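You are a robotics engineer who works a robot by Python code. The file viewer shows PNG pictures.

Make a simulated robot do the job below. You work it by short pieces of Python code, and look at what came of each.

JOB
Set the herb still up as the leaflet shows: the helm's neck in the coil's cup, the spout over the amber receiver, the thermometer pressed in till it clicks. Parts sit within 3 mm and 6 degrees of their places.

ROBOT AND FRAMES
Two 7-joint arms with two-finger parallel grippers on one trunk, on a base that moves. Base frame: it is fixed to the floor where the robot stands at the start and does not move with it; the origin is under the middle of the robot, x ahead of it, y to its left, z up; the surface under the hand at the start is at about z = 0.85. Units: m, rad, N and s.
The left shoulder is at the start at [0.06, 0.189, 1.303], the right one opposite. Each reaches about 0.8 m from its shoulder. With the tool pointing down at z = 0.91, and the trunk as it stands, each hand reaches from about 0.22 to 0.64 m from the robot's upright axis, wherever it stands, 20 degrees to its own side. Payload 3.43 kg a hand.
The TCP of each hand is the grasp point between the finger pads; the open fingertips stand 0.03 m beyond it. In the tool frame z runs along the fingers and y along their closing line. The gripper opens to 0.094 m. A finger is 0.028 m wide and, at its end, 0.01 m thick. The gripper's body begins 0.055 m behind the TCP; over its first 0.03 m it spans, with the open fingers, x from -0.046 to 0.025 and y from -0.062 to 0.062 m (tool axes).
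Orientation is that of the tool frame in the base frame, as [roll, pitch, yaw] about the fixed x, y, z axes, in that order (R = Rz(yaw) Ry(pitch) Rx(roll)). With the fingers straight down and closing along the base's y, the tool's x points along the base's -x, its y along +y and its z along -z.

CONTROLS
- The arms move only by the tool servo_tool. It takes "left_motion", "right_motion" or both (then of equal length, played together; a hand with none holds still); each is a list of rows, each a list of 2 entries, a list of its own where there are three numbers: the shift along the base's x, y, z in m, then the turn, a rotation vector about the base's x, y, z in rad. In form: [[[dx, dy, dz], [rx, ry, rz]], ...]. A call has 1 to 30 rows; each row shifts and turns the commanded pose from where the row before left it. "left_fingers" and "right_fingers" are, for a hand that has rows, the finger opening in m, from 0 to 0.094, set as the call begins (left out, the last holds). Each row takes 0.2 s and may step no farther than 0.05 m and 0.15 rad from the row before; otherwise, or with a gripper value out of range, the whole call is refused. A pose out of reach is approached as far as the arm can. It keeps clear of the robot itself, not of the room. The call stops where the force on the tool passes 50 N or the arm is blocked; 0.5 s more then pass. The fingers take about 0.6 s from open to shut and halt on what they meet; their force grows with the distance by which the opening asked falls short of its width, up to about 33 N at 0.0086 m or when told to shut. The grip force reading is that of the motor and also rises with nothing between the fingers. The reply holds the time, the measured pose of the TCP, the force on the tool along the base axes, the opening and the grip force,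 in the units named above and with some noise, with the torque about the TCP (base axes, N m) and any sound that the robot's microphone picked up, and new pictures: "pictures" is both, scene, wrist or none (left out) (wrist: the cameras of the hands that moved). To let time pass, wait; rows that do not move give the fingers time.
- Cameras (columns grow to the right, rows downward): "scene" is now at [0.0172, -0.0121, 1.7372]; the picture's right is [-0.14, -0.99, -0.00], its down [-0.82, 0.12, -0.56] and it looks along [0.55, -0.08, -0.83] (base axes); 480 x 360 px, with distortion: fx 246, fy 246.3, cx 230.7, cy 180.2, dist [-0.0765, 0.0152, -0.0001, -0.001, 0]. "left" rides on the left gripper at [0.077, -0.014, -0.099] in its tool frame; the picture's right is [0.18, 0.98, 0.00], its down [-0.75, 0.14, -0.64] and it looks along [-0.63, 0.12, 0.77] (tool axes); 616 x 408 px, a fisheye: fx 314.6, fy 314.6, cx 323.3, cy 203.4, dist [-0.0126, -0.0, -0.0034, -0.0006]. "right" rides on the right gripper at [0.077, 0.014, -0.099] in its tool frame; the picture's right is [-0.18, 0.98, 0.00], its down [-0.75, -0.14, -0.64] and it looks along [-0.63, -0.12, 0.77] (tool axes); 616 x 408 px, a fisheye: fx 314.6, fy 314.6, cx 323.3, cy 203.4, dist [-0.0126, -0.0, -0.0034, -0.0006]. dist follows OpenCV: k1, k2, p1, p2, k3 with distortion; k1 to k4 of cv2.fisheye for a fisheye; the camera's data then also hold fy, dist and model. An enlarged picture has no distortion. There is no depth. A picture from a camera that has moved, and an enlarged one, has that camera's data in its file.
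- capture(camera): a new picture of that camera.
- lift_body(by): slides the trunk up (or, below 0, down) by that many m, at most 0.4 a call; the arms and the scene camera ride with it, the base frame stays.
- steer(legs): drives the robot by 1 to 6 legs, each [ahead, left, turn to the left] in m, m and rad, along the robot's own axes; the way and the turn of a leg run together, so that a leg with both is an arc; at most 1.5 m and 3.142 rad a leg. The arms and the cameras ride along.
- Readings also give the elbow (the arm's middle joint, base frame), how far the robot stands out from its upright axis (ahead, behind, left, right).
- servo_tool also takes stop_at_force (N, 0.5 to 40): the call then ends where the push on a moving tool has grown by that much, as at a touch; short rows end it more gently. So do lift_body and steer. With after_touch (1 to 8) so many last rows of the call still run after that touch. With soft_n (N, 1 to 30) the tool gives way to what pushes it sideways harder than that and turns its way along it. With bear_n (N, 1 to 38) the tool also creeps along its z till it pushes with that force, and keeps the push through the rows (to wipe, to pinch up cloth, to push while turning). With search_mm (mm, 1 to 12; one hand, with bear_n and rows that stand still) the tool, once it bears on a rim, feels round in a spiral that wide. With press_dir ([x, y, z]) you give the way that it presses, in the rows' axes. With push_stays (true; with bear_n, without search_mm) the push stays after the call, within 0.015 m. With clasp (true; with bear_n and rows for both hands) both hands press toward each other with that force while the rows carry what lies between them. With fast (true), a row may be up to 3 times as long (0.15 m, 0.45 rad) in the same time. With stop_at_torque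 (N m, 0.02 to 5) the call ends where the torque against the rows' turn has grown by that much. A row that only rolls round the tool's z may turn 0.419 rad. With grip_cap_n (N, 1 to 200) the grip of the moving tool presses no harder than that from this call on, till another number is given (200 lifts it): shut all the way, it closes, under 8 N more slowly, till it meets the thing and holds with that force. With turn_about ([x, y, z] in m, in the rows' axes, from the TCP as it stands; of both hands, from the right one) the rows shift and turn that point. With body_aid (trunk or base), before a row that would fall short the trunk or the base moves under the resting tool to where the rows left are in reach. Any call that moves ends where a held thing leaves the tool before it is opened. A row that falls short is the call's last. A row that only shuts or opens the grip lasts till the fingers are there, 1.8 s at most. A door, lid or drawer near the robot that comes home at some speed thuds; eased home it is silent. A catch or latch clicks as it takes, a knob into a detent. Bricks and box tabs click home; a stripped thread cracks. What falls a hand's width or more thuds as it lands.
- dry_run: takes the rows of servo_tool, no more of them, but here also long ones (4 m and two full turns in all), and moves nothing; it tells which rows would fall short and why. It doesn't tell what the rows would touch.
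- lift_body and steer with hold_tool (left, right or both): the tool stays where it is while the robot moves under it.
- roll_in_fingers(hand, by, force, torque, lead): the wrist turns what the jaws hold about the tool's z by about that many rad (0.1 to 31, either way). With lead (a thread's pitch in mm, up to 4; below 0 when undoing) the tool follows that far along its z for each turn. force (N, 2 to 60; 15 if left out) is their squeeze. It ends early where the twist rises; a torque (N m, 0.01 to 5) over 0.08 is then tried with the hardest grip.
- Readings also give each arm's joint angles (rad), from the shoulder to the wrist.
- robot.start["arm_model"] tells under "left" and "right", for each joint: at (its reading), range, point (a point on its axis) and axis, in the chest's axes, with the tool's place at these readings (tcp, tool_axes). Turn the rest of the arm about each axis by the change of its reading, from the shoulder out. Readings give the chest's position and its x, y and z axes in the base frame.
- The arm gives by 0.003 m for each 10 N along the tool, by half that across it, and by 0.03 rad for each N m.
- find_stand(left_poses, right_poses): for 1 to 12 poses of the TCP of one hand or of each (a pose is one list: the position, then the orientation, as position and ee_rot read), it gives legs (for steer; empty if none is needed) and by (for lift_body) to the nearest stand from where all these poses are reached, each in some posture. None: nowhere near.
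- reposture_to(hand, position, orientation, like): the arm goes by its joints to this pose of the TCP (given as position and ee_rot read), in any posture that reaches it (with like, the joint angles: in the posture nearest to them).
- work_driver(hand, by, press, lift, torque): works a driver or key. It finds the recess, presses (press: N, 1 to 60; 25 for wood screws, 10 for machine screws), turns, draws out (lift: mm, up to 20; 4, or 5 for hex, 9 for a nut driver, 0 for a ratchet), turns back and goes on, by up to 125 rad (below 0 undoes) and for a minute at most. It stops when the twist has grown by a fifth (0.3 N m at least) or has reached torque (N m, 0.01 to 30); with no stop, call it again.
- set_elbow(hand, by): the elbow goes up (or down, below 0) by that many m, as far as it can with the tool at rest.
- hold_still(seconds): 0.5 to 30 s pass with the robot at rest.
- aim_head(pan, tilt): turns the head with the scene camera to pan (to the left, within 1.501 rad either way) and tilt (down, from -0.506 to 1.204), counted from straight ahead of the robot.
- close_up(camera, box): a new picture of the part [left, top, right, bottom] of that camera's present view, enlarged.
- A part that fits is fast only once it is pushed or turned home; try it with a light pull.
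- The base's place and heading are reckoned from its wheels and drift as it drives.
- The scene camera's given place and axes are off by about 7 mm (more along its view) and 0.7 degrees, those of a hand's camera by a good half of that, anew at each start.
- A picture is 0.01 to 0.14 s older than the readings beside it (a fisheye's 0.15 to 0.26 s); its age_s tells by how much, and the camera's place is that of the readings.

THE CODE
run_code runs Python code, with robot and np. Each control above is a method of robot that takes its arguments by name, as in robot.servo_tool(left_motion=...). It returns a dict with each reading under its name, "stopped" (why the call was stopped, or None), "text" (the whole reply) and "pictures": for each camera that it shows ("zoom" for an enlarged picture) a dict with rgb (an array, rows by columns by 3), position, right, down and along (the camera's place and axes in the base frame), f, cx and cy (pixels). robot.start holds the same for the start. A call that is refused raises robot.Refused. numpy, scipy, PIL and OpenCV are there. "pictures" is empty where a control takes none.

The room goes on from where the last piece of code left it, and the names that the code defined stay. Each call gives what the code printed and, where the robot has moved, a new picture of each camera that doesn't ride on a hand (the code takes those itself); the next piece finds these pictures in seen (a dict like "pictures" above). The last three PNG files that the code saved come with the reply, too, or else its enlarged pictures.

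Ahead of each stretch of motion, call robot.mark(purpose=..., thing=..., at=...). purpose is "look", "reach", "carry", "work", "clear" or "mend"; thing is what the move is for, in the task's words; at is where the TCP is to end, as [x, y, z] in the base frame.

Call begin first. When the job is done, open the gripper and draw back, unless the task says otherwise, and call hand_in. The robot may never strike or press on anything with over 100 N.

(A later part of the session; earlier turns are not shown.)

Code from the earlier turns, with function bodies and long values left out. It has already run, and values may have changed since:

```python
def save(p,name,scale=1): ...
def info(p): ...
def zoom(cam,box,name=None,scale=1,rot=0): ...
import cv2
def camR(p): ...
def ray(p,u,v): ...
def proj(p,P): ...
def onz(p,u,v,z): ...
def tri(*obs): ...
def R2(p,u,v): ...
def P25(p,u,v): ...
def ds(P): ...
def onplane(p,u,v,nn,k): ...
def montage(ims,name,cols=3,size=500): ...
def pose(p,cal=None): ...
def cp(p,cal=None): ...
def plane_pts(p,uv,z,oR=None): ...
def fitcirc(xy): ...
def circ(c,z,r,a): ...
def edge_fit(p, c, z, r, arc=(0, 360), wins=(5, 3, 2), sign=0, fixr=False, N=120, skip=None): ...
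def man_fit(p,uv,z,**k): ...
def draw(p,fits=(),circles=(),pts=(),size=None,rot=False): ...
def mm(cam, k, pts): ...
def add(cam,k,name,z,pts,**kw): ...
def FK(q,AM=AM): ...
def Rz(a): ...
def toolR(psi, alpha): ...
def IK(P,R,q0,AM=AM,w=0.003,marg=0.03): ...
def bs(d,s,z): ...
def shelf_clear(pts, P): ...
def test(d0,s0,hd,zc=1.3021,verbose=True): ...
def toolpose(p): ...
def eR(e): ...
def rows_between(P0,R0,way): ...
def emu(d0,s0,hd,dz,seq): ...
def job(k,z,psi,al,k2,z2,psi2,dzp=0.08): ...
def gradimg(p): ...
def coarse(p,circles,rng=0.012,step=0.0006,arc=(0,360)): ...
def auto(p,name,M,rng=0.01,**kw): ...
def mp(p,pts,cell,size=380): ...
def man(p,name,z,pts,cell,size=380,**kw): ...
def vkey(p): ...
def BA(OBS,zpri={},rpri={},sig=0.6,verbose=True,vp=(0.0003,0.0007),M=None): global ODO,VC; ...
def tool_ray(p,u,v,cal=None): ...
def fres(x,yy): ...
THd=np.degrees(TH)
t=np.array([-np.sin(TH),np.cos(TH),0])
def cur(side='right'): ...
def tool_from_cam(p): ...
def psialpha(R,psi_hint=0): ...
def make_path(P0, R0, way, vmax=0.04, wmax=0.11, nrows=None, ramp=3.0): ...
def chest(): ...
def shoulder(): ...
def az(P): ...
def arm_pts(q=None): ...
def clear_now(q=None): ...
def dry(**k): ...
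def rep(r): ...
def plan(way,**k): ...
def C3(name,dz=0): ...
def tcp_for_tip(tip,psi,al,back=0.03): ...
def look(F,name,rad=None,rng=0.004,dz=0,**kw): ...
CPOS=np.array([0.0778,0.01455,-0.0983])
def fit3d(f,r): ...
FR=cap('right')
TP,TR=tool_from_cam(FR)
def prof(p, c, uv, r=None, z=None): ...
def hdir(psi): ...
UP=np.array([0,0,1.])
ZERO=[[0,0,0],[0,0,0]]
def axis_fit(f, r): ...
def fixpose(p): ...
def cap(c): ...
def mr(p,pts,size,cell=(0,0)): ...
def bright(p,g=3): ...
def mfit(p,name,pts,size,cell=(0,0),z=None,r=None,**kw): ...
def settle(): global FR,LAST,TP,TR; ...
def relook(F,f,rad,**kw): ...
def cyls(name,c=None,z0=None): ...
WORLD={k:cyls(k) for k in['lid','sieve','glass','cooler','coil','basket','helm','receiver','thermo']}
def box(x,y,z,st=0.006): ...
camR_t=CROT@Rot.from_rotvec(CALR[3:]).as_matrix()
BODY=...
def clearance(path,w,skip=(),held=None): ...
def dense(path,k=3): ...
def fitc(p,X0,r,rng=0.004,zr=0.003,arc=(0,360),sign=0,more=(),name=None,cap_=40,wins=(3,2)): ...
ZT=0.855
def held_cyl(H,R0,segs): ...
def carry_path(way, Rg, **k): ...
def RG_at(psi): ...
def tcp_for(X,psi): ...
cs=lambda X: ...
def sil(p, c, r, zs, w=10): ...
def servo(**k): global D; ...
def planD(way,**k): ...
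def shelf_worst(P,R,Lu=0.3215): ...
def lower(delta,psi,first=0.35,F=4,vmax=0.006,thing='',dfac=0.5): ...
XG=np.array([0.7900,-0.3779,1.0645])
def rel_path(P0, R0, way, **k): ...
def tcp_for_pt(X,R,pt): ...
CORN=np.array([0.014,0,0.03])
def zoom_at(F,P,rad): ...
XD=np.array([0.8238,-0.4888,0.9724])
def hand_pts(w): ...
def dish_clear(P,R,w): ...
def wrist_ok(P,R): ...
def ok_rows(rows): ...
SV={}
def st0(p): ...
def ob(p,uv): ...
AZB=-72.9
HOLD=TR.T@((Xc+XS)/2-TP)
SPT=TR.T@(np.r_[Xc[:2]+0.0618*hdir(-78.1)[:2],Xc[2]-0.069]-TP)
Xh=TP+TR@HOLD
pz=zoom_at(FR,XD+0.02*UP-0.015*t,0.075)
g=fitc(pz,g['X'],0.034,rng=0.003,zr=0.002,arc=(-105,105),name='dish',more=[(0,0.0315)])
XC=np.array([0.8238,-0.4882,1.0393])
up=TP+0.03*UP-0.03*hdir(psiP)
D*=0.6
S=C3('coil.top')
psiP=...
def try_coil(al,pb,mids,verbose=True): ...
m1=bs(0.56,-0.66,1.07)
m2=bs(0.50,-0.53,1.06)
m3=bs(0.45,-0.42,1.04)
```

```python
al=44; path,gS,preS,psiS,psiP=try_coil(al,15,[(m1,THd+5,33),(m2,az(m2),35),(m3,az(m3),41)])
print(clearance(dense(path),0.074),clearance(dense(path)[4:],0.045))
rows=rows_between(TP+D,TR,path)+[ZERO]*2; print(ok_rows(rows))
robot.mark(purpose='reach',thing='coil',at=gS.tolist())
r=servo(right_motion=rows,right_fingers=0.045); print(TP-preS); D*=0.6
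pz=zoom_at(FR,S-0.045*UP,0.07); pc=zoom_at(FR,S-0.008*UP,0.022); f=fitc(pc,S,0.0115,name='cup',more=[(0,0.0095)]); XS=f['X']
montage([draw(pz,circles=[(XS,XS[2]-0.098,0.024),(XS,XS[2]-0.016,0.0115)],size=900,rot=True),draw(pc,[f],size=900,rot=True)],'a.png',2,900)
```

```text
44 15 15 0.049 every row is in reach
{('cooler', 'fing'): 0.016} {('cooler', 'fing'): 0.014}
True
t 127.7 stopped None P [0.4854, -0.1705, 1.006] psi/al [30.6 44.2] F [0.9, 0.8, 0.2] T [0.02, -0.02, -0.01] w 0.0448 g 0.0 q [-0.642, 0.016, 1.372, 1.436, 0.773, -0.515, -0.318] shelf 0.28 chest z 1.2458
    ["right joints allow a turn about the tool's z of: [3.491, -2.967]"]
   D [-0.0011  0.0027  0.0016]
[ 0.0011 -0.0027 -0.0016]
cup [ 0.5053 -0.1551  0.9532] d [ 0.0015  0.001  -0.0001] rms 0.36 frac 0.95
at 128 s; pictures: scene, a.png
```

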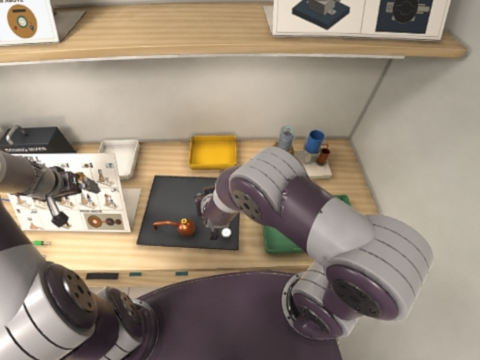

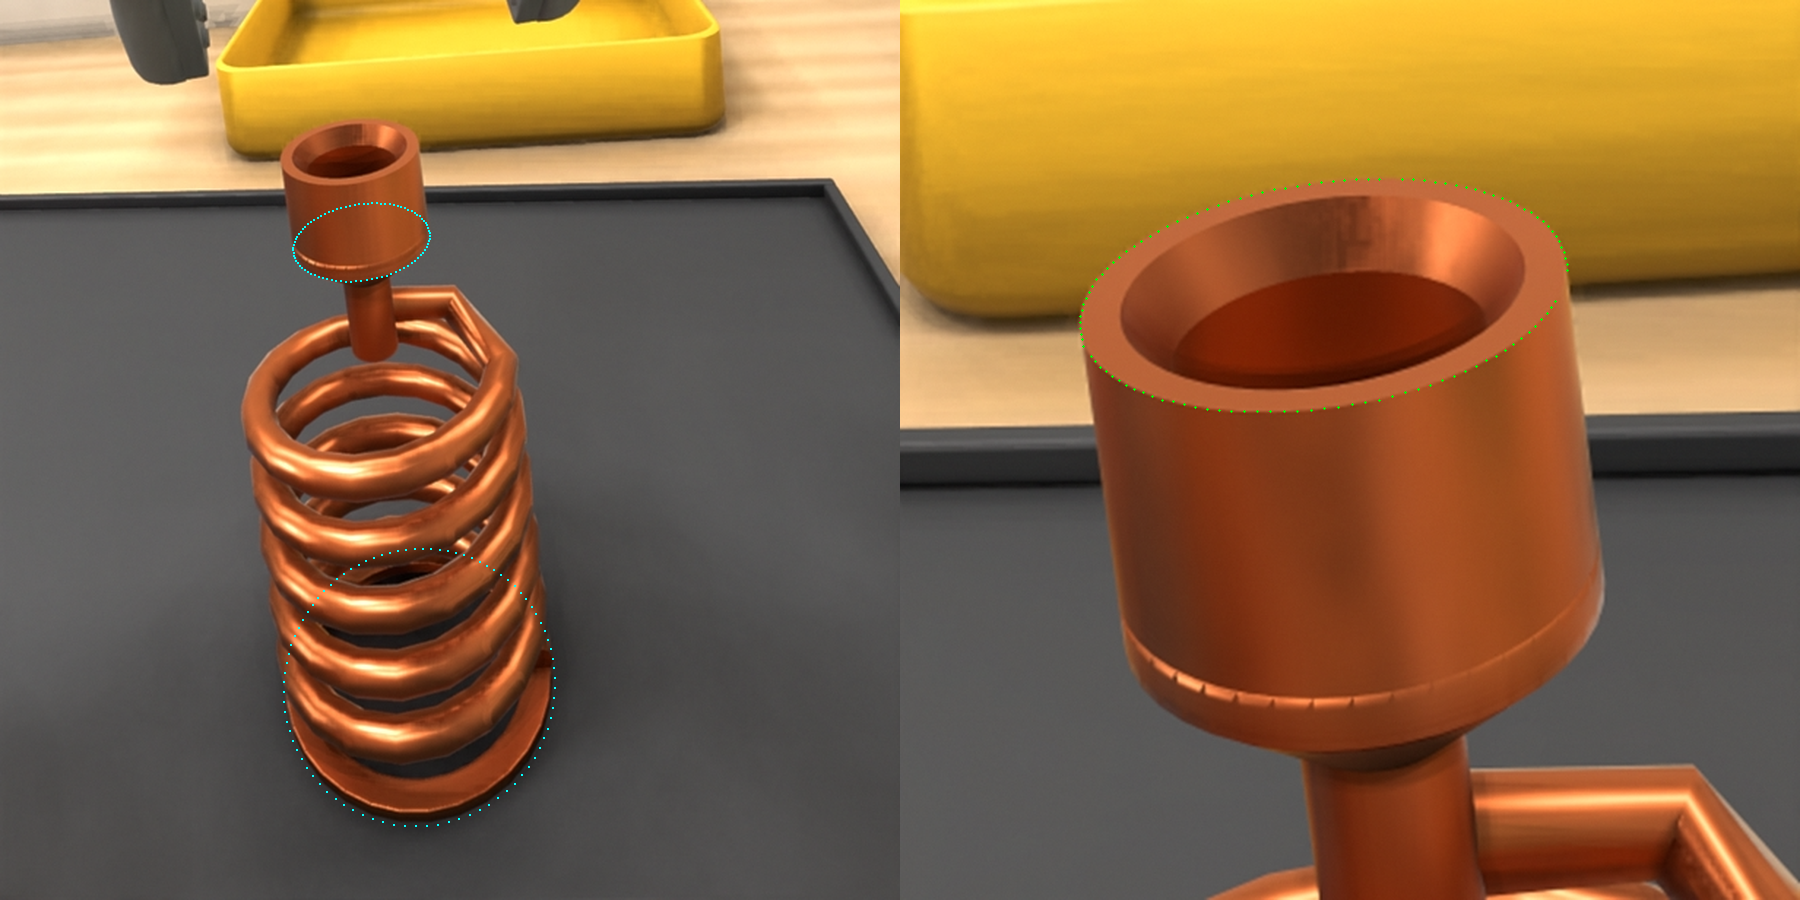

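```python
H_=cv2.getPerspectiveTransform(np.float32([(118,431),(1046,343),(1137,653),(285,743)]),np.float32([(0,1),(1,1),(1,0),(0,0)]))
def lf(u,v): q=H_@[u,v,1]; return q[:2]/q[2]
ex=np.linalg.norm(lf(797,533)-lf(432,571))/0.116; print(lf(432,571),lf(797,533),lf(990,514),'board length',1/ex)
# aspect from the black ring's outline
ring=np.array([lf(*x) for x in[(252,545),(300,468),(390,450),(500,473),(590,545),(603,590),(560,660),(460,684),(350,660),(275,600)]]); best=min((np.std(np.linalg.norm((ring-lf(432,571))*[1/ex,wd],axis=1)),wd) for wd in np.arange(.1,.16,.001)); wd=best[1]; print(best)
for nm,(a,b) in dict(lead=((797,533),(827,507)),needle=((432,571),(398,578))).items():
    v=(lf(*b)-lf(*a))*[1/ex,wd]; print(nm,np.degrees(np.arctan2(v[1],v[0])),np.linalg.norm(v))
for dz in(0.028,0.031,0.034):
    v=plane_pts(pz,mr(pz,[(452,295)],900),XS[2]-dz)[0]-XS; print('tray lead',dz,np.degrees(np.arctan2(v[1],v[0]))+78.1,np.hypot(*v[:2]))
p_=SV['thermo1']; Xt=C3('thermo.top'); A=plane_pts(p_,mr(p_,[(868,217),(800,185)],600,(1,0)),Xt[2]); v=A[1]-A[0]; print('needle on tray',np.degrees(np.arctan2(v[1],v[0]))+78.1)
gS=tcp_for_pt(XS-0.0175*UP,toolR(psiS,al),CORN)
robot.mark(purpose='reach',thing='coil',at=gS.tolist())
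r=servo(right_motion=planD([(gS,psiS,al)],vmax=0.013,ramp=2)); print(TP-gS)
r=servo(right_motion=[ZERO],right_fingers=0.0)
pz=zoom_at(FR,XS-0.048*UP,0.07); f=fitc(pz,XS-0.096*UP,0.0233,rng=0.003,zr=0.001,arc=(-70,70),name='foot')
draw(pz,[f],circles=[(XS,XS[2],0.0115)],size=1000,rot=True).save('a.png')
```

```text
[0.2498 0.4988] [0.6602 0.503 ] [0.8808 0.5018] board length 0.2826229754091339
(np.float64(0.0007904083290534475), np.float64(0.13700000000000004))
lead 38.52074000916174 0.01563535682167607
needle -172.31032441264256 0.011265212800804067
tray lead 0.028 11.633549658211606 0.014133526176434175
tray lead 0.031 28.96928173931888 0.015020301884565967
tray lead 0.034 43.24671763080937 0.017076534930963727
needle on tray 189.42217459119024
t 129.3 stopped None P [0.4967, -0.1617, 0.9672] psi/al [30.5 44.2] F [0.7, 0.8, 0.0] T [-0.01, 0.02, 0.0] w 0.0448 g 0.0 q [-0.625, 0.194, 1.401, 1.265, 0.71, -0.539, -0.264] shelf 0.271 chest z 1.2458
    ["right joints allow a turn about the tool's z of: [3.316, -2.967]"]
   D [-0.0006  0.0011 -0.0002]
[ 0.0006 -0.0011  0.0002]
t 129.8 stopped None P [0.4964, -0.1619, 0.9672] psi/al [30.9 44.1] F [0.1, -0.7, 0.1] T [-0.02, 0.03, 0.02] w 0.0218 g 33.1 q [-0.623, 0.192, 1.401, 1.267, 0.705, -0.536, -0.265] shelf 0.271 chest z 1.2458
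    ["right joints allow a turn about the tool's z of: [3.316, -2.967]"]
   D [-0.0003  0.0013 -0.0002]
foot [ 0.5031 -0.157   0.8601] d [-0.0022 -0.0019  0.0029] rms 0.17 frac 1.00
at 130 s; pictures: scene, a.png
```

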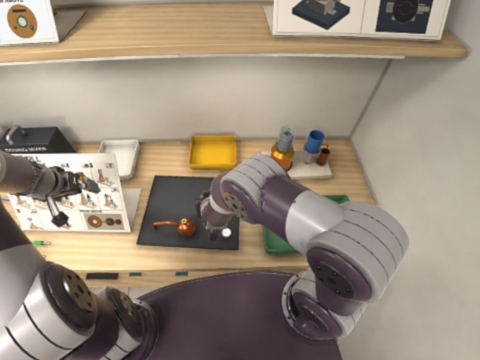

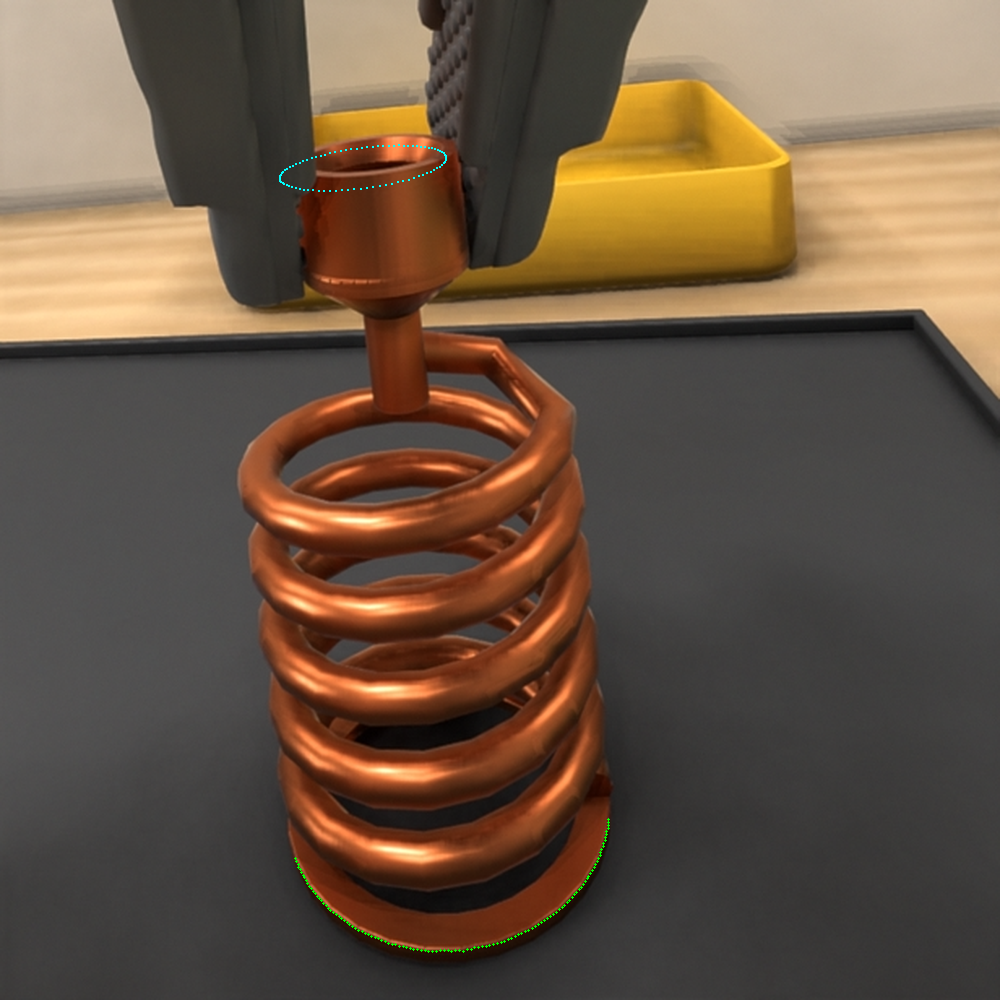

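```python
pc=zoom_at(FR,XS-0.008*UP,0.022)
Xq=XS+[0.0003,-0.002,0.0015]
fc=fitc(pc,Xq,0.0115,rng=0.002,zr=0.003,arc=[(-55,75),(115,215)],name='cup'); Xc=fc['X']
for rr in(0.0233,0.0235,0.024): print(rr,fit3d(f,rr))
print('tool y',(TR.T@(Xc-TP)))
draw(pc,[fc],size=700,rot=True).save('a.png')
```

```text
cup [ 0.5065 -0.1567  0.9546] d [ 0.0009  0.0004 -0.    ] rms 0.59 frac 0.48
0.0233 [ 0.5031 -0.157   0.8601]
0.0235 [ 0.5041 -0.1565  0.859 ]
0.024 [ 0.5067 -0.1553  0.8563]
tool y [ 0.0006 -0.0007  0.0169]
at 130 s; pictures: a.png
```

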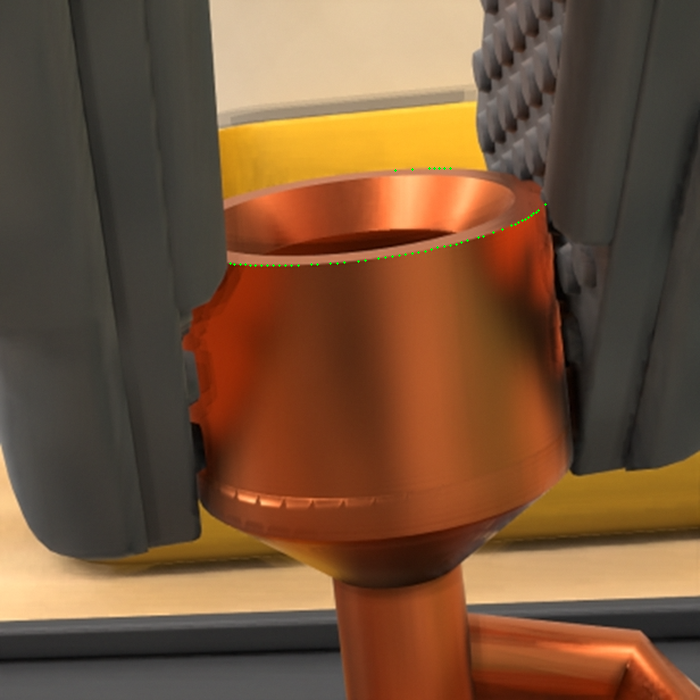

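```python
RF=0.0236; HOLD=TR.T@(fit3d(f,RF)-TP); RG=TR.copy(); del WORLD['coil']; psiS=psialpha(TR)[0]; psiP=psiS+5.2
pre=tcp_for(XC+0.013*UP,psiP)
way=[(TP+0.045*UP,psiS),(bs(0.475,-0.45,1.105),psiP-2),(bs(0.53,-0.66,1.16),psiP),(pre-0.055*hdir(THd+5)+0.002*UP,psiP),(pre,psiP)]
path=carry_path(way,RG,vmax=0.04)
print(clearance(dense(path),0.023,held=held_cyl(HOLD,TR,[(0.024,-0.002),(0.024,0.03),(0.024,0.06)])),min(shelf_worst(*x) for x in path))
rows=rows_between(TP+D,TR,path)+[ZERO]*3; tx=dry(right_motion=rows+[[[0,0,-0.088],[0,0,0]]]); print(len(rows),ok_rows(rows),tx)
if tx.startswith('every') and ok_rows(rows):
    robot.mark(purpose='carry',thing='coil',at=pre.tolist())
    r=servo(right_motion=rows); print(TP-pre); D*=0.6
    Xh=TP+TR@HOLD
    pz=zoom_at(FR,XC+0.005*UP,0.045)
    f=fitc(pz,Xh,RF,rng=0.0015,zr=0.001,arc=(-70,70),name='foot')
    g=fitc(pz,XC,0.029,rng=0.003,zr=0.002,arc=(-110,110),name='cooler',more=[(0,0.027)])
    draw(pz,[f,g],size=900,rot=True).save('a.png')
```

```text
{('cooler', 'held'): 0.011, ('tray', 'held'): 0.004} 0.051
22 True every row is in reach
t 135.0 stopped None P [0.8144, -0.4945, 1.1606] psi/al [35.8 43.9] F [-0.1, -1.0, -1.6] T [-0.04, 0.01, 0.0] w 0.0218 g 32.7 q [0.592, 0.737, 0.115, 1.367, -2.086, -0.62, 1.534] shelf 0.048 chest z 1.2486
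    ["right joints allow a turn about the tool's z of: [1.396, -4.712]"]
   D [ 0.0017 -0.      0.0004]
[-0.0017  0.     -0.0004]
foot [ 0.8215 -0.4882  1.0528] d [ 0.0002 -0.0006  0.001 ] rms 0.35 frac 0.96
cooler [ 0.8237 -0.4864  1.0391] d [-0.0001  0.0018 -0.0002] rms 0.21 frac 0.97
at 135 s; pictures: scene, a.png
```

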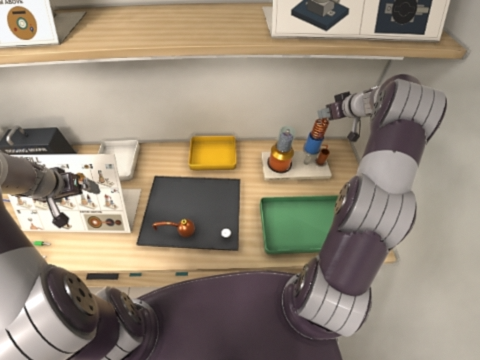

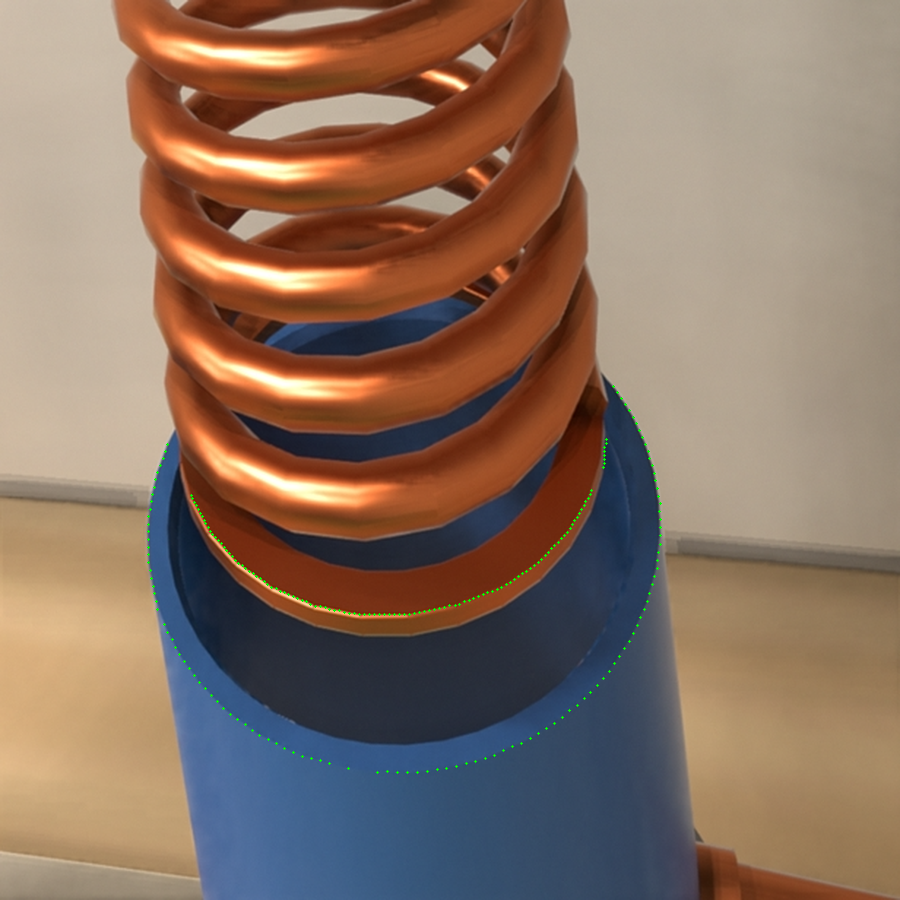

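```python
print('given-reading',pz['given']-pz['position'])
HOLD=TR.T@(f['X']-TP); RG=TR.copy(); psiH=psialpha(TR)[0]
r=lower([0.0023,0.0012,-0.0885],psiH,thing='coil',F=4,vmax=0.006,first=0.07,dfac=0.8)
Xh=TP+TR@HOLD; print('given-reading',FR['given']-FR['position'])
pz=zoom_at(FR,XC+0.005*UP,0.045)
g=fitc(pz,XC,0.029,rng=0.003,zr=0.002,name='cooler',more=[(0,0.027)])
print('stem',sil(pz,Xh,0.004,Xh[2]+0.096-np.linspace(0.022,0.027,6)))
draw(pz,[g],circles=[(Xh,Xh[2]+0.096,0.0115)],size=900,rot=True).save('a.png')
```

```text
given-reading [-0.0023 -0.0004 -0.0005]
t 139.4 stopped stopped in row 17 (right hand): the force on the tool changed by as much as was asked; the commanded pose now lies on the row's line, as far along as the tool got P [0.817, -0.4963, 1.0788] psi/al [35.8 44.1] F [1.1, 0.7, 0.6] T [-0.01, -0.06, -0.01] w 0.0218 g 32.2 q [0.59, 0.855, 0.22, 1.302, -1.862, -0.557, 1.269] shelf 0.101 chest z 1.2486
    ["right joints allow a turn about the tool's z of: [1.745, -4.887]", "stopped in row 17 (right hand): the force on the tool changed by as much as was asked; the commanded pose now lies on the row's line, as far along as the tool got"]
   D [-0.0001  0.003   0.    ]
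left to go [-0.0003  0.003  -0.0067] part [ 0.8244 -0.4898  0.9711]
given-reading [-0.0014  0.0022  0.0011]
cooler [ 0.8236 -0.4896  1.0394] d [-0.0002 -0.0014  0.0001] rms 0.42 frac 0.71
lateral -0.0007 dr 0.0000
stem [ 0.8247 -0.4904]
at 139 s; pictures: scene, a.png
```

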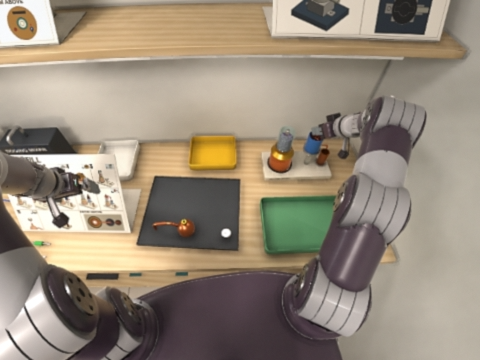

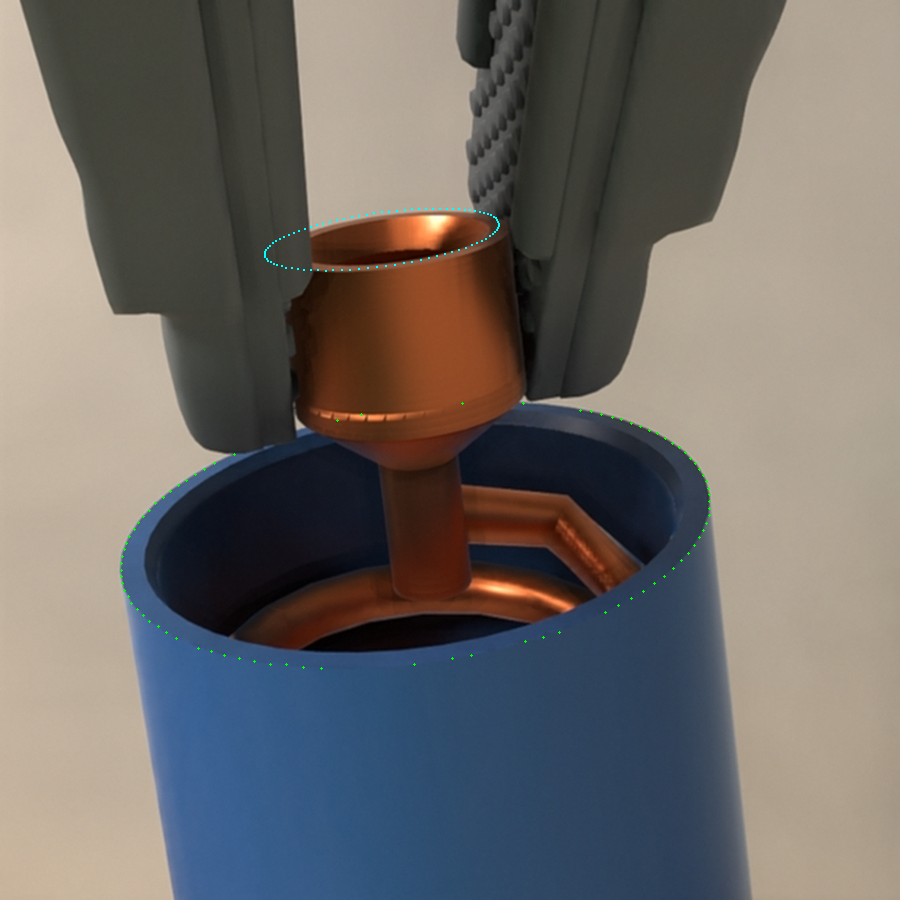

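```python
up=TP+0.032*UP-0.025*hdir(psiH)
robot.mark(purpose='clear',thing='coil',at=up.tolist())
r=servo(right_motion=[ZERO]+plan([(TP+0.014*UP-0.004*hdir(psiH),psiH,44),(up,psiH,44)],vmax=0.016,ramp=1.5)+[ZERO]*2,right_fingers=0.042); D*=0.4
print('given-reading',FR['given']-FR['position'])
Xq=np.array([0.8245,-0.489,1.067])
pc=zoom_at(FR,Xq-0.015*UP,0.04); fc=fitc(pc,Xq,0.0115,rng=0.003,zr=0.003,name='cup',more=[(0,0.0095)])
g=fitc(pc,XC,0.029,rng=0.003,zr=0.002,name='cooler',more=[(0,0.027)])
pg=zoom_at(FR,XG-0.01*UP,0.05); fg=fitc(pg,XG,0.029,rng=0.003,zr=0.002,name='glass',more=[(0,0.0255)])
v=fc['X']-fg['X']; print(np.hypot(*v[:2]),np.degrees(np.arctan2(v[1],v[0])),v[2])
montage([draw(pc,[fc,g],size=800,rot=True),draw(pg,[fg],size=800,rot=True)],'a.png',2,800)
```

```text
t 141.2 stopped None P [0.7975, -0.5087, 1.1109] psi/al [36.3 43.9] F [1.4, -0.2, -0.7] T [0.0, -0.03, 0.01] w 0.0419 g 0.0 q [0.627, 0.74, 0.225, 1.403, -1.892, -0.581, 1.26] shelf 0.097 chest z 1.2486
    ["right joints allow a turn about the tool's z of: [1.745, -4.712]"]
   D [-0.0009  0.0008 -0.0001]
given-reading [-0.002   0.0001 -0.0019]
cup [ 0.8256 -0.4882  1.0672] d [0.0011 0.0008 0.0002] rms 0.44 frac 0.92
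cooler [ 0.8253 -0.4879  1.0402] d [0.0015 0.0003 0.0009] rms 0.35 frac 0.79
glass [ 0.7914 -0.3784  1.0656] d [ 0.0014 -0.0005  0.0011] rms 0.51 frac 0.79
0.11499096350925891 -72.67266192663783 0.001649579307166249
at 141 s; pictures: scene, a.png
```

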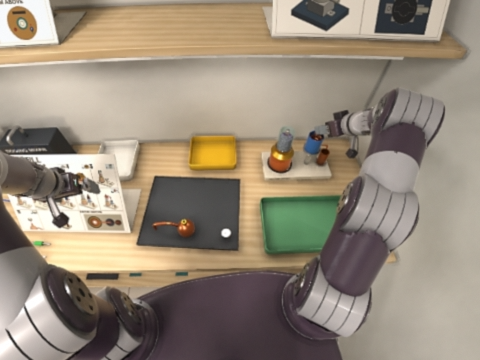

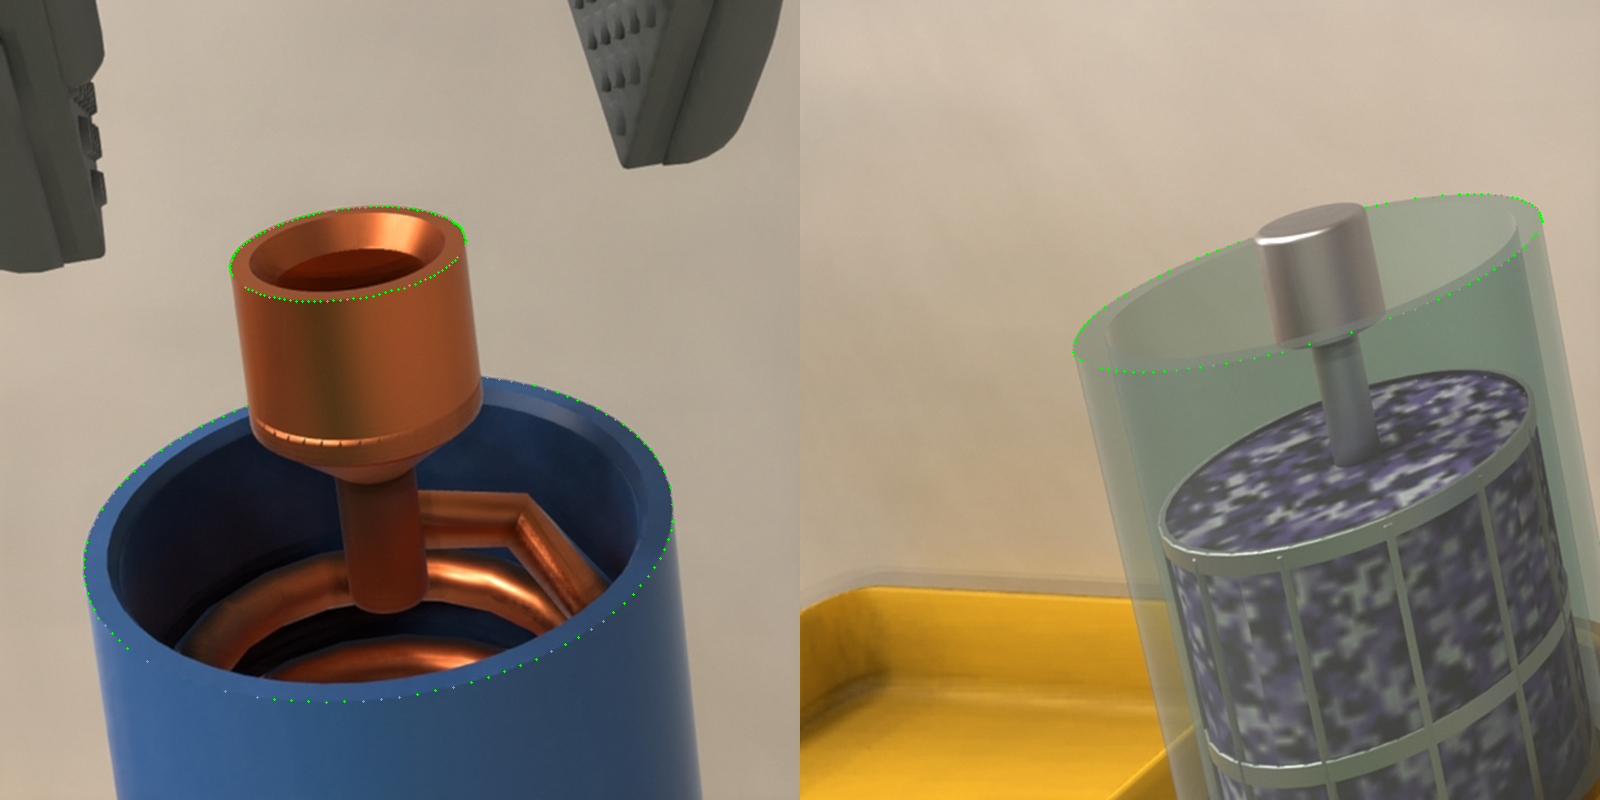

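```python
XCUP=np.array([0.8242,-0.4879,1.0662]); WORLD['coil']=[('cup',XCUP[:2],0.0115,1.03,XCUP[2])]
p=SV['helm1']; fh=fitc(p,C3('helm.top'),0.008,rng=0.003,zr=0.002,name='collar'); Xh=fh['X']
draw(p,[fh],circles=[(Xh,Xh[2]-0.075+h,r_) for h,r_ in[(0,0.0235),(0.008,0.029),(0.02,0.029),(0.061,0.008)]],size=1100,rot=True).save('a.png')
FS=cap('scene'); ph=zoom_at(FS,C3('helm.top',-0.035)+0.045*t,0.09); save(ph,'b.png',2.5)
```

```text
collar [ 0.4144 -0.0994  0.9307] d [0.0001 0.002  0.0004] rms 0.49 frac 0.72
at 141 s; pictures: a.png, b.png
```

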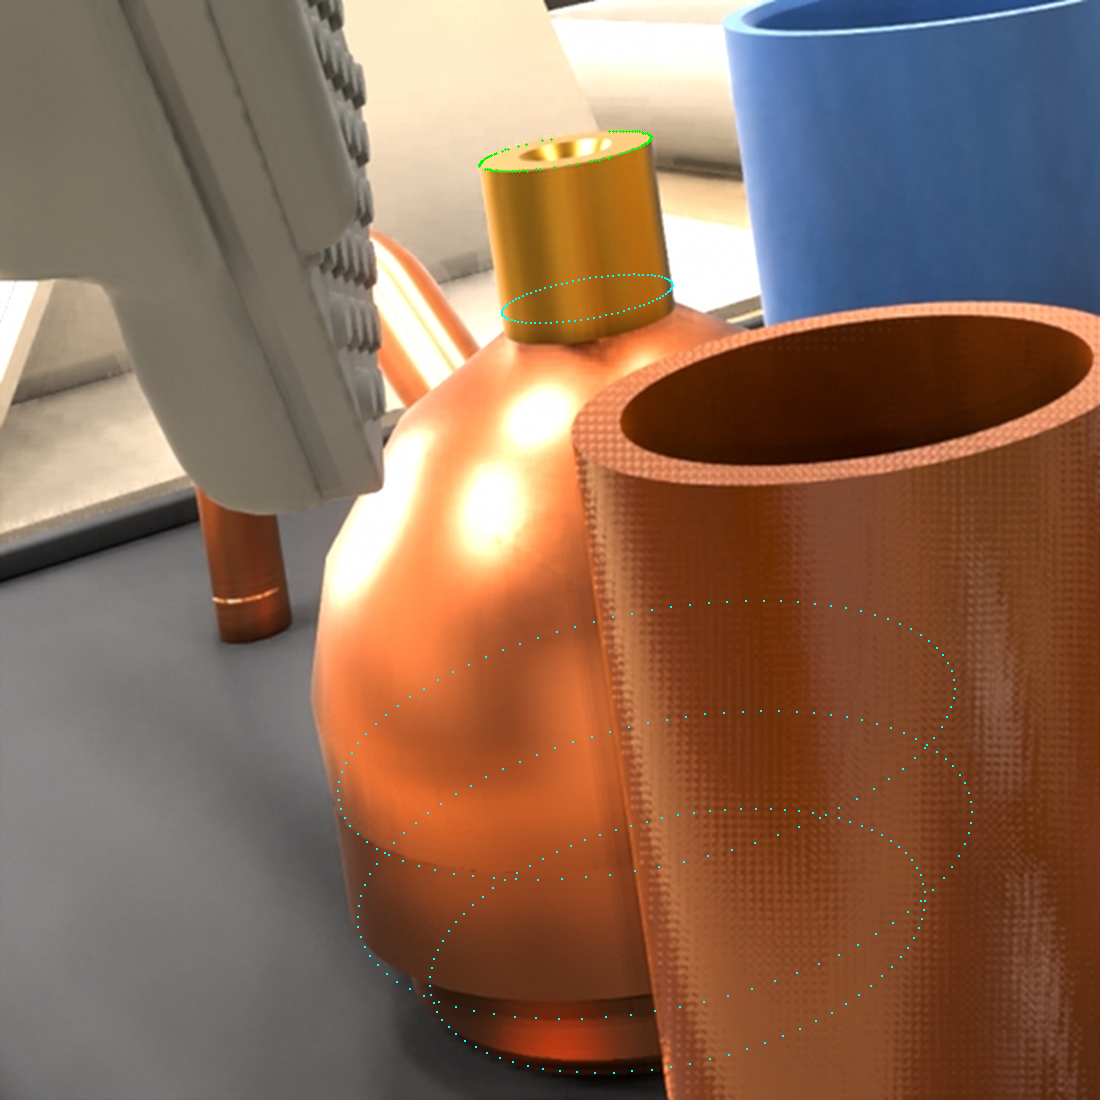

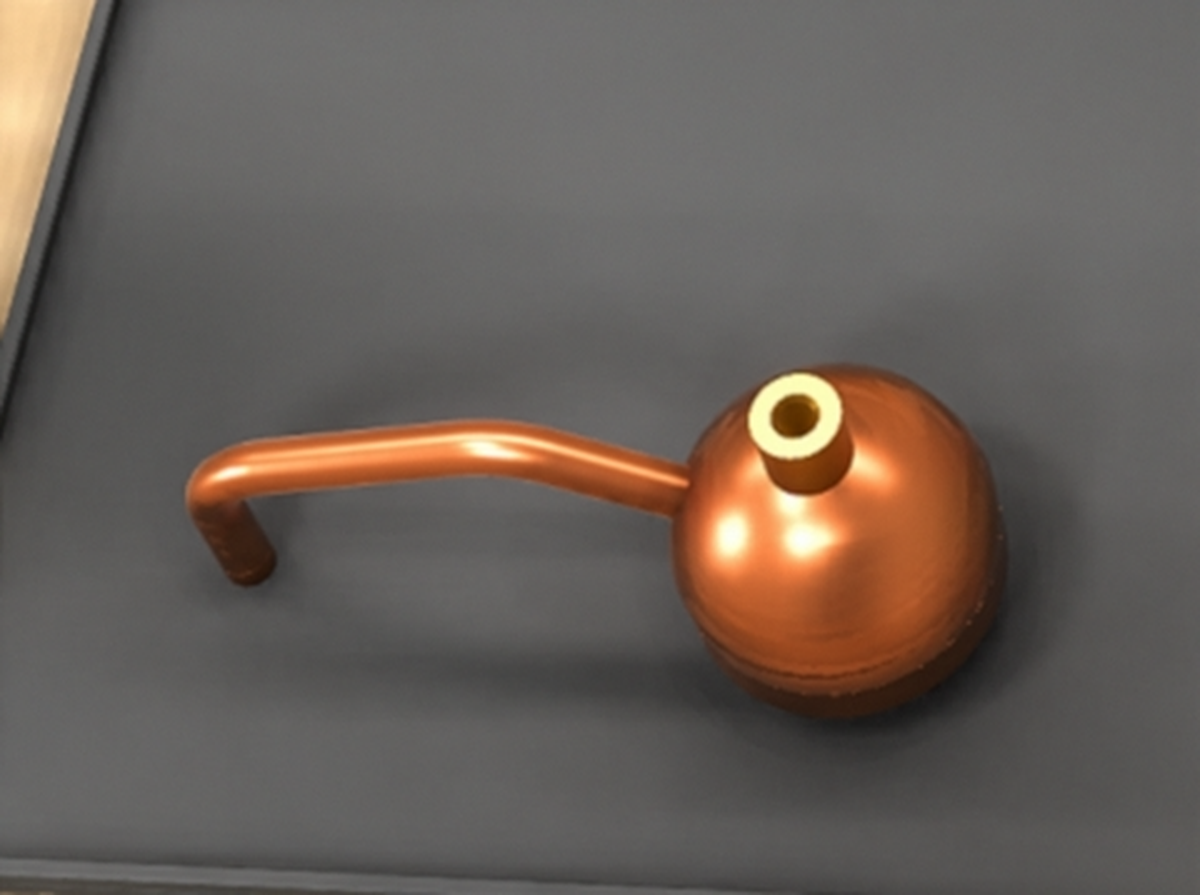

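```python
q=cp(ph); fq=fitc(ph,C3('helm.top'),0.008,rng=0.006,zr=0,name='collar(scene)',sign=-1); A0=fq['X']
AZN=102.6; e_=hdir(AZN); nn=hdir(AZN+90); NECK=[]
for u,v in[(690,492),(600,472),(510,447),(400,455),(260,468),(215,492),(232,530),(252,568)]:
    X=onplane(q,u/2.5-.3,v/2.5-.3,nn,A0@nn); NECK.append(((X-A0)@e_,X[2]-A0[2]+0.075))
print(np.round(NECK,4).tolist())
NECK=np.array([(0.024,0.044),(0.04,0.051),(0.056,0.056),(0.075,0.051),(0.104,0.042),(0.114,0.033),(0.115,0.018),(0.115,0.001)])
NK_=np.c_[np.interp(np.linspace(0,7,40),range(8),NECK[:,0]),np.interp(np.linspace(0,7,40),range(8),NECK[:,1])]
from scipy.spatial import cKDTree, ConvexHull, Delaunay
AZP=-72.7
for al in(35,42,50):
  for rel_ in(35,43,52,60):
    psi=AZP+rel_; R=toolR(psi,al); B=np.r_[XG[:2],1.0546+0.02]; P=tcp_for_pt(B+0.013*UP-0.002*hdir(psi),R,CORN)
    Nk=B+np.outer(NK_[:,0],hdir(AZP))+np.outer(NK_[:,1],UP); T=cKDTree(Nk)
    cl=min(T.query(np.r_[hand_pts(w),BODY]@R.T+P+dz)[0].min()-0.005 for w in(0.06,0.08) for dz in(0,0.02*UP-0.02*hdir(psi)))
    cam=dict(position=P+R@CPOS,right=(R@camR_t)[:,0],down=(R@camR_t)[:,1],along=(R@camR_t)[:,2],f=1,cx=0,cy=0)
    F_=hand_pts(0.06); F_=F_[F_[:,1]<0]; hull=Delaunay(proj(cam,F_@R.T+P))
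    vis=[bool(hull.find_simplex(proj(cam,X))[0]<0) for X in(Nk[-1],XCUP,XCUP+0.0115*hdir(psi-90))]
    print(al,rel_,'neck gap %.3f'%cl,'shelf',shelf_worst(P,R),'reach',np.round(wrist_ok(P,R),2),'tip/cup/cup edge seen',vis)
```

```text
collar(scene) [ 0.412  -0.0979  0.9308] d [-0.0022  0.0034  0.0005] rms 0.24 frac 1.00
[[0.0244, 0.0411], [0.0395, 0.0482], [0.0539, 0.0574], [0.0749, 0.0522], [0.1022, 0.0442], [0.1134, 0.0329], [0.1145, 0.016], [0.1151, -0.0013]]
35 35 neck gap 0.013 shelf 0.035 reach [ 0.51 48.73] tip/cup/cup edge seen [False, False, False]
35 43 neck gap 0.009 shelf 0.039 reach [ 0.49 41.49] tip/cup/cup edge seen [False, False, False]
35 52 neck gap 0.005 shelf 0.044 reach [ 0.48 33.74] tip/cup/cup edge seen [False, False, True]
35 60 neck gap 0.001 shelf 0.048 reach [ 0.47 27.36] tip/cup/cup edge seen [True, True, True]
42 35 neck gap 0.014 shelf 0.052 reach [ 0.5  47.28] tip/cup/cup edge seen [False, False, False]
42 43 neck gap 0.010 shelf 0.057 reach [ 0.48 39.22] tip/cup/cup edge seen [False, False, False]
42 52 neck gap 0.007 shelf 0.065 reach [ 0.46 30.39] tip/cup/cup edge seen [False, True, True]
42 60 neck gap 0.003 shelf 0.07 reach [ 0.45 22.7 ] tip/cup/cup edge seen [True, True, True]
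50 35 neck gap 0.014 shelf 0.072 reach [ 0.48 48.55] tip/cup/cup edge seen [False, False, False]
50 43 neck gap 0.011 shelf 0.079 reach [ 0.46 40.53] tip/cup/cup edge seen [False, True, True]
50 52 neck gap 0.007 shelf 0.088 reach [ 0.44 32.  ] tip/cup/cup edge seen [True, True, True]
50 60 neck gap 0.005 shelf 0.095 reach [ 0.43 24.96] tip/cup/cup edge seen [True, True, True]
at 141 s; pictures: none, as the robot has not moved
```

```python
al=48; REL=50; XHm=np.array([0.4148,-0.1003,0.9303]); B0=XHm-0.075*UP
WORLD['helm']=[('helm',XHm[:2],r_,ZT+a,ZT+b) for r_,a,b in[(0.03,0,.034),(0.026,0,.046),(0.018,0,.055),(0.008,0,.075)]]
WORLD['neck']=[('neck',XHm[:2]+a*hdir(AZN)[:2],0.005,ZT+b-0.005,ZT+b+0.005) for a,b in NK_]
psiS=AZN+REL; psiP=AZP+REL
gS=tcp_for_pt(B0+0.0135*UP-0.002*hdir(psiS),toolR(psiS,al),CORN); preS=gS+0.03*UP-0.055*hdir(psiS)
pP=tcp_for_pt(np.r_[XG[:2],1.0546+0.0135]-0.002*hdir(psiP),toolR(psiP,al),CORN)
way=[(bs(0.53,-0.70,1.10),THd+24,44),(bs(0.45,-0.52,1.05),THd+55,45),(bs(0.44,-0.35,0.985),THd+108,47),(preS,psiS,al)]
path=make_path(TP+D,TR,way,vmax=0.042,wmax=0.125)
print(len(path),clearance(dense(path),0.084),clearance([(preS+(gS-preS)*u,toolR(psiS,al)) for u in np.linspace(0,1,8)],0.08))
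p2=make_path(gS,toolR(psiS,al),[(gS+0.05*UP,psiS-3,al),(bs(0.39,-0.29,1.04),THd+75,al),(bs(0.42,-0.43,1.11),THd+10,al),(bs(0.55,-0.52,1.13),psiP+3,al),(pP+0.024*UP,psiP,al)],nrows=16,vmax=0.05)
pc_=path[1::2]+[path[-1]]
print(dry(right_motion=rows_between(TP+D,TR,pc_+[(gS,toolR(psiS,al))]+p2+[(pP,toolR(psiP,al))])))
print('shelf',min(shelf_worst(*x) for x in p2+path))
```

```text
22 {} {('helm', 'fing'): 0.01, ('neck', 'fing'): 0.013, ('tray', 'fing'): 0.014}
every row is in reach
shelf 0.078
at 141 s; pictures: scene
```

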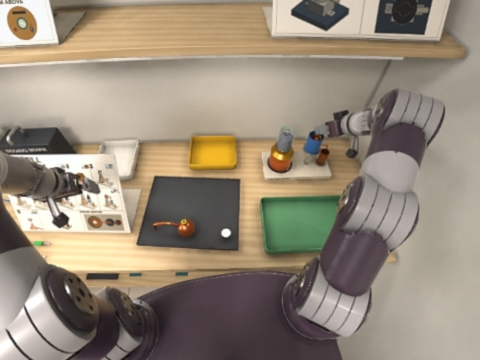

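```python
rows=rows_between(TP+D,TR,path)+[ZERO]*3; tx=dry(right_motion=rows+[[(gS-preS).tolist(),[0,0,0]]]); print(len(rows),ok_rows(rows),tx)
if tx.startswith('every') and ok_rows(rows):
    robot.mark(purpose='reach',thing='helm',at=gS.tolist())
    r=servo(right_motion=rows,right_fingers=0.08); print(TP-preS,'given-reading',FR['given']-FR['position']); D*=0.4
    pc=zoom_at(FR,XHm-0.01*UP,0.02); pz=zoom_at(FR,B0+0.035*UP+0.035*hdir(AZN),0.085)
    montage([draw(pz,circles=[(XHm,XHm[2],0.008),(XHm,ZT+0.01,0.0295),(XHm,ZT,0.024)],pts=[B0+0.115*hdir(AZN)],size=1000,rot=True),draw(pc,size=1000,rot=True)],'a.png',2,1000)
```

```text
25 True every row is in reach
t 146.8 stopped None P [0.4767, -0.1323, 0.9309] psi/al [152.5  48. ] F [0.2, 0.0, 0.0] T [0.0, 0.05, 0.01] w 0.0798 g 0.0 q [-0.227, 1.206, 0.297, 1.07, -2.334, -1.173, 0.552] shelf 0.152 chest z 1.2444
    ["right joints allow a turn about the tool's z of: [2.443, -3.665]"]
   D [ 0.0002 -0.0002 -0.0016]
[-0.0002  0.0002  0.0016] given-reading [-0.0006  0.0003 -0.0007]
at 147 s; pictures: scene, a.png
```

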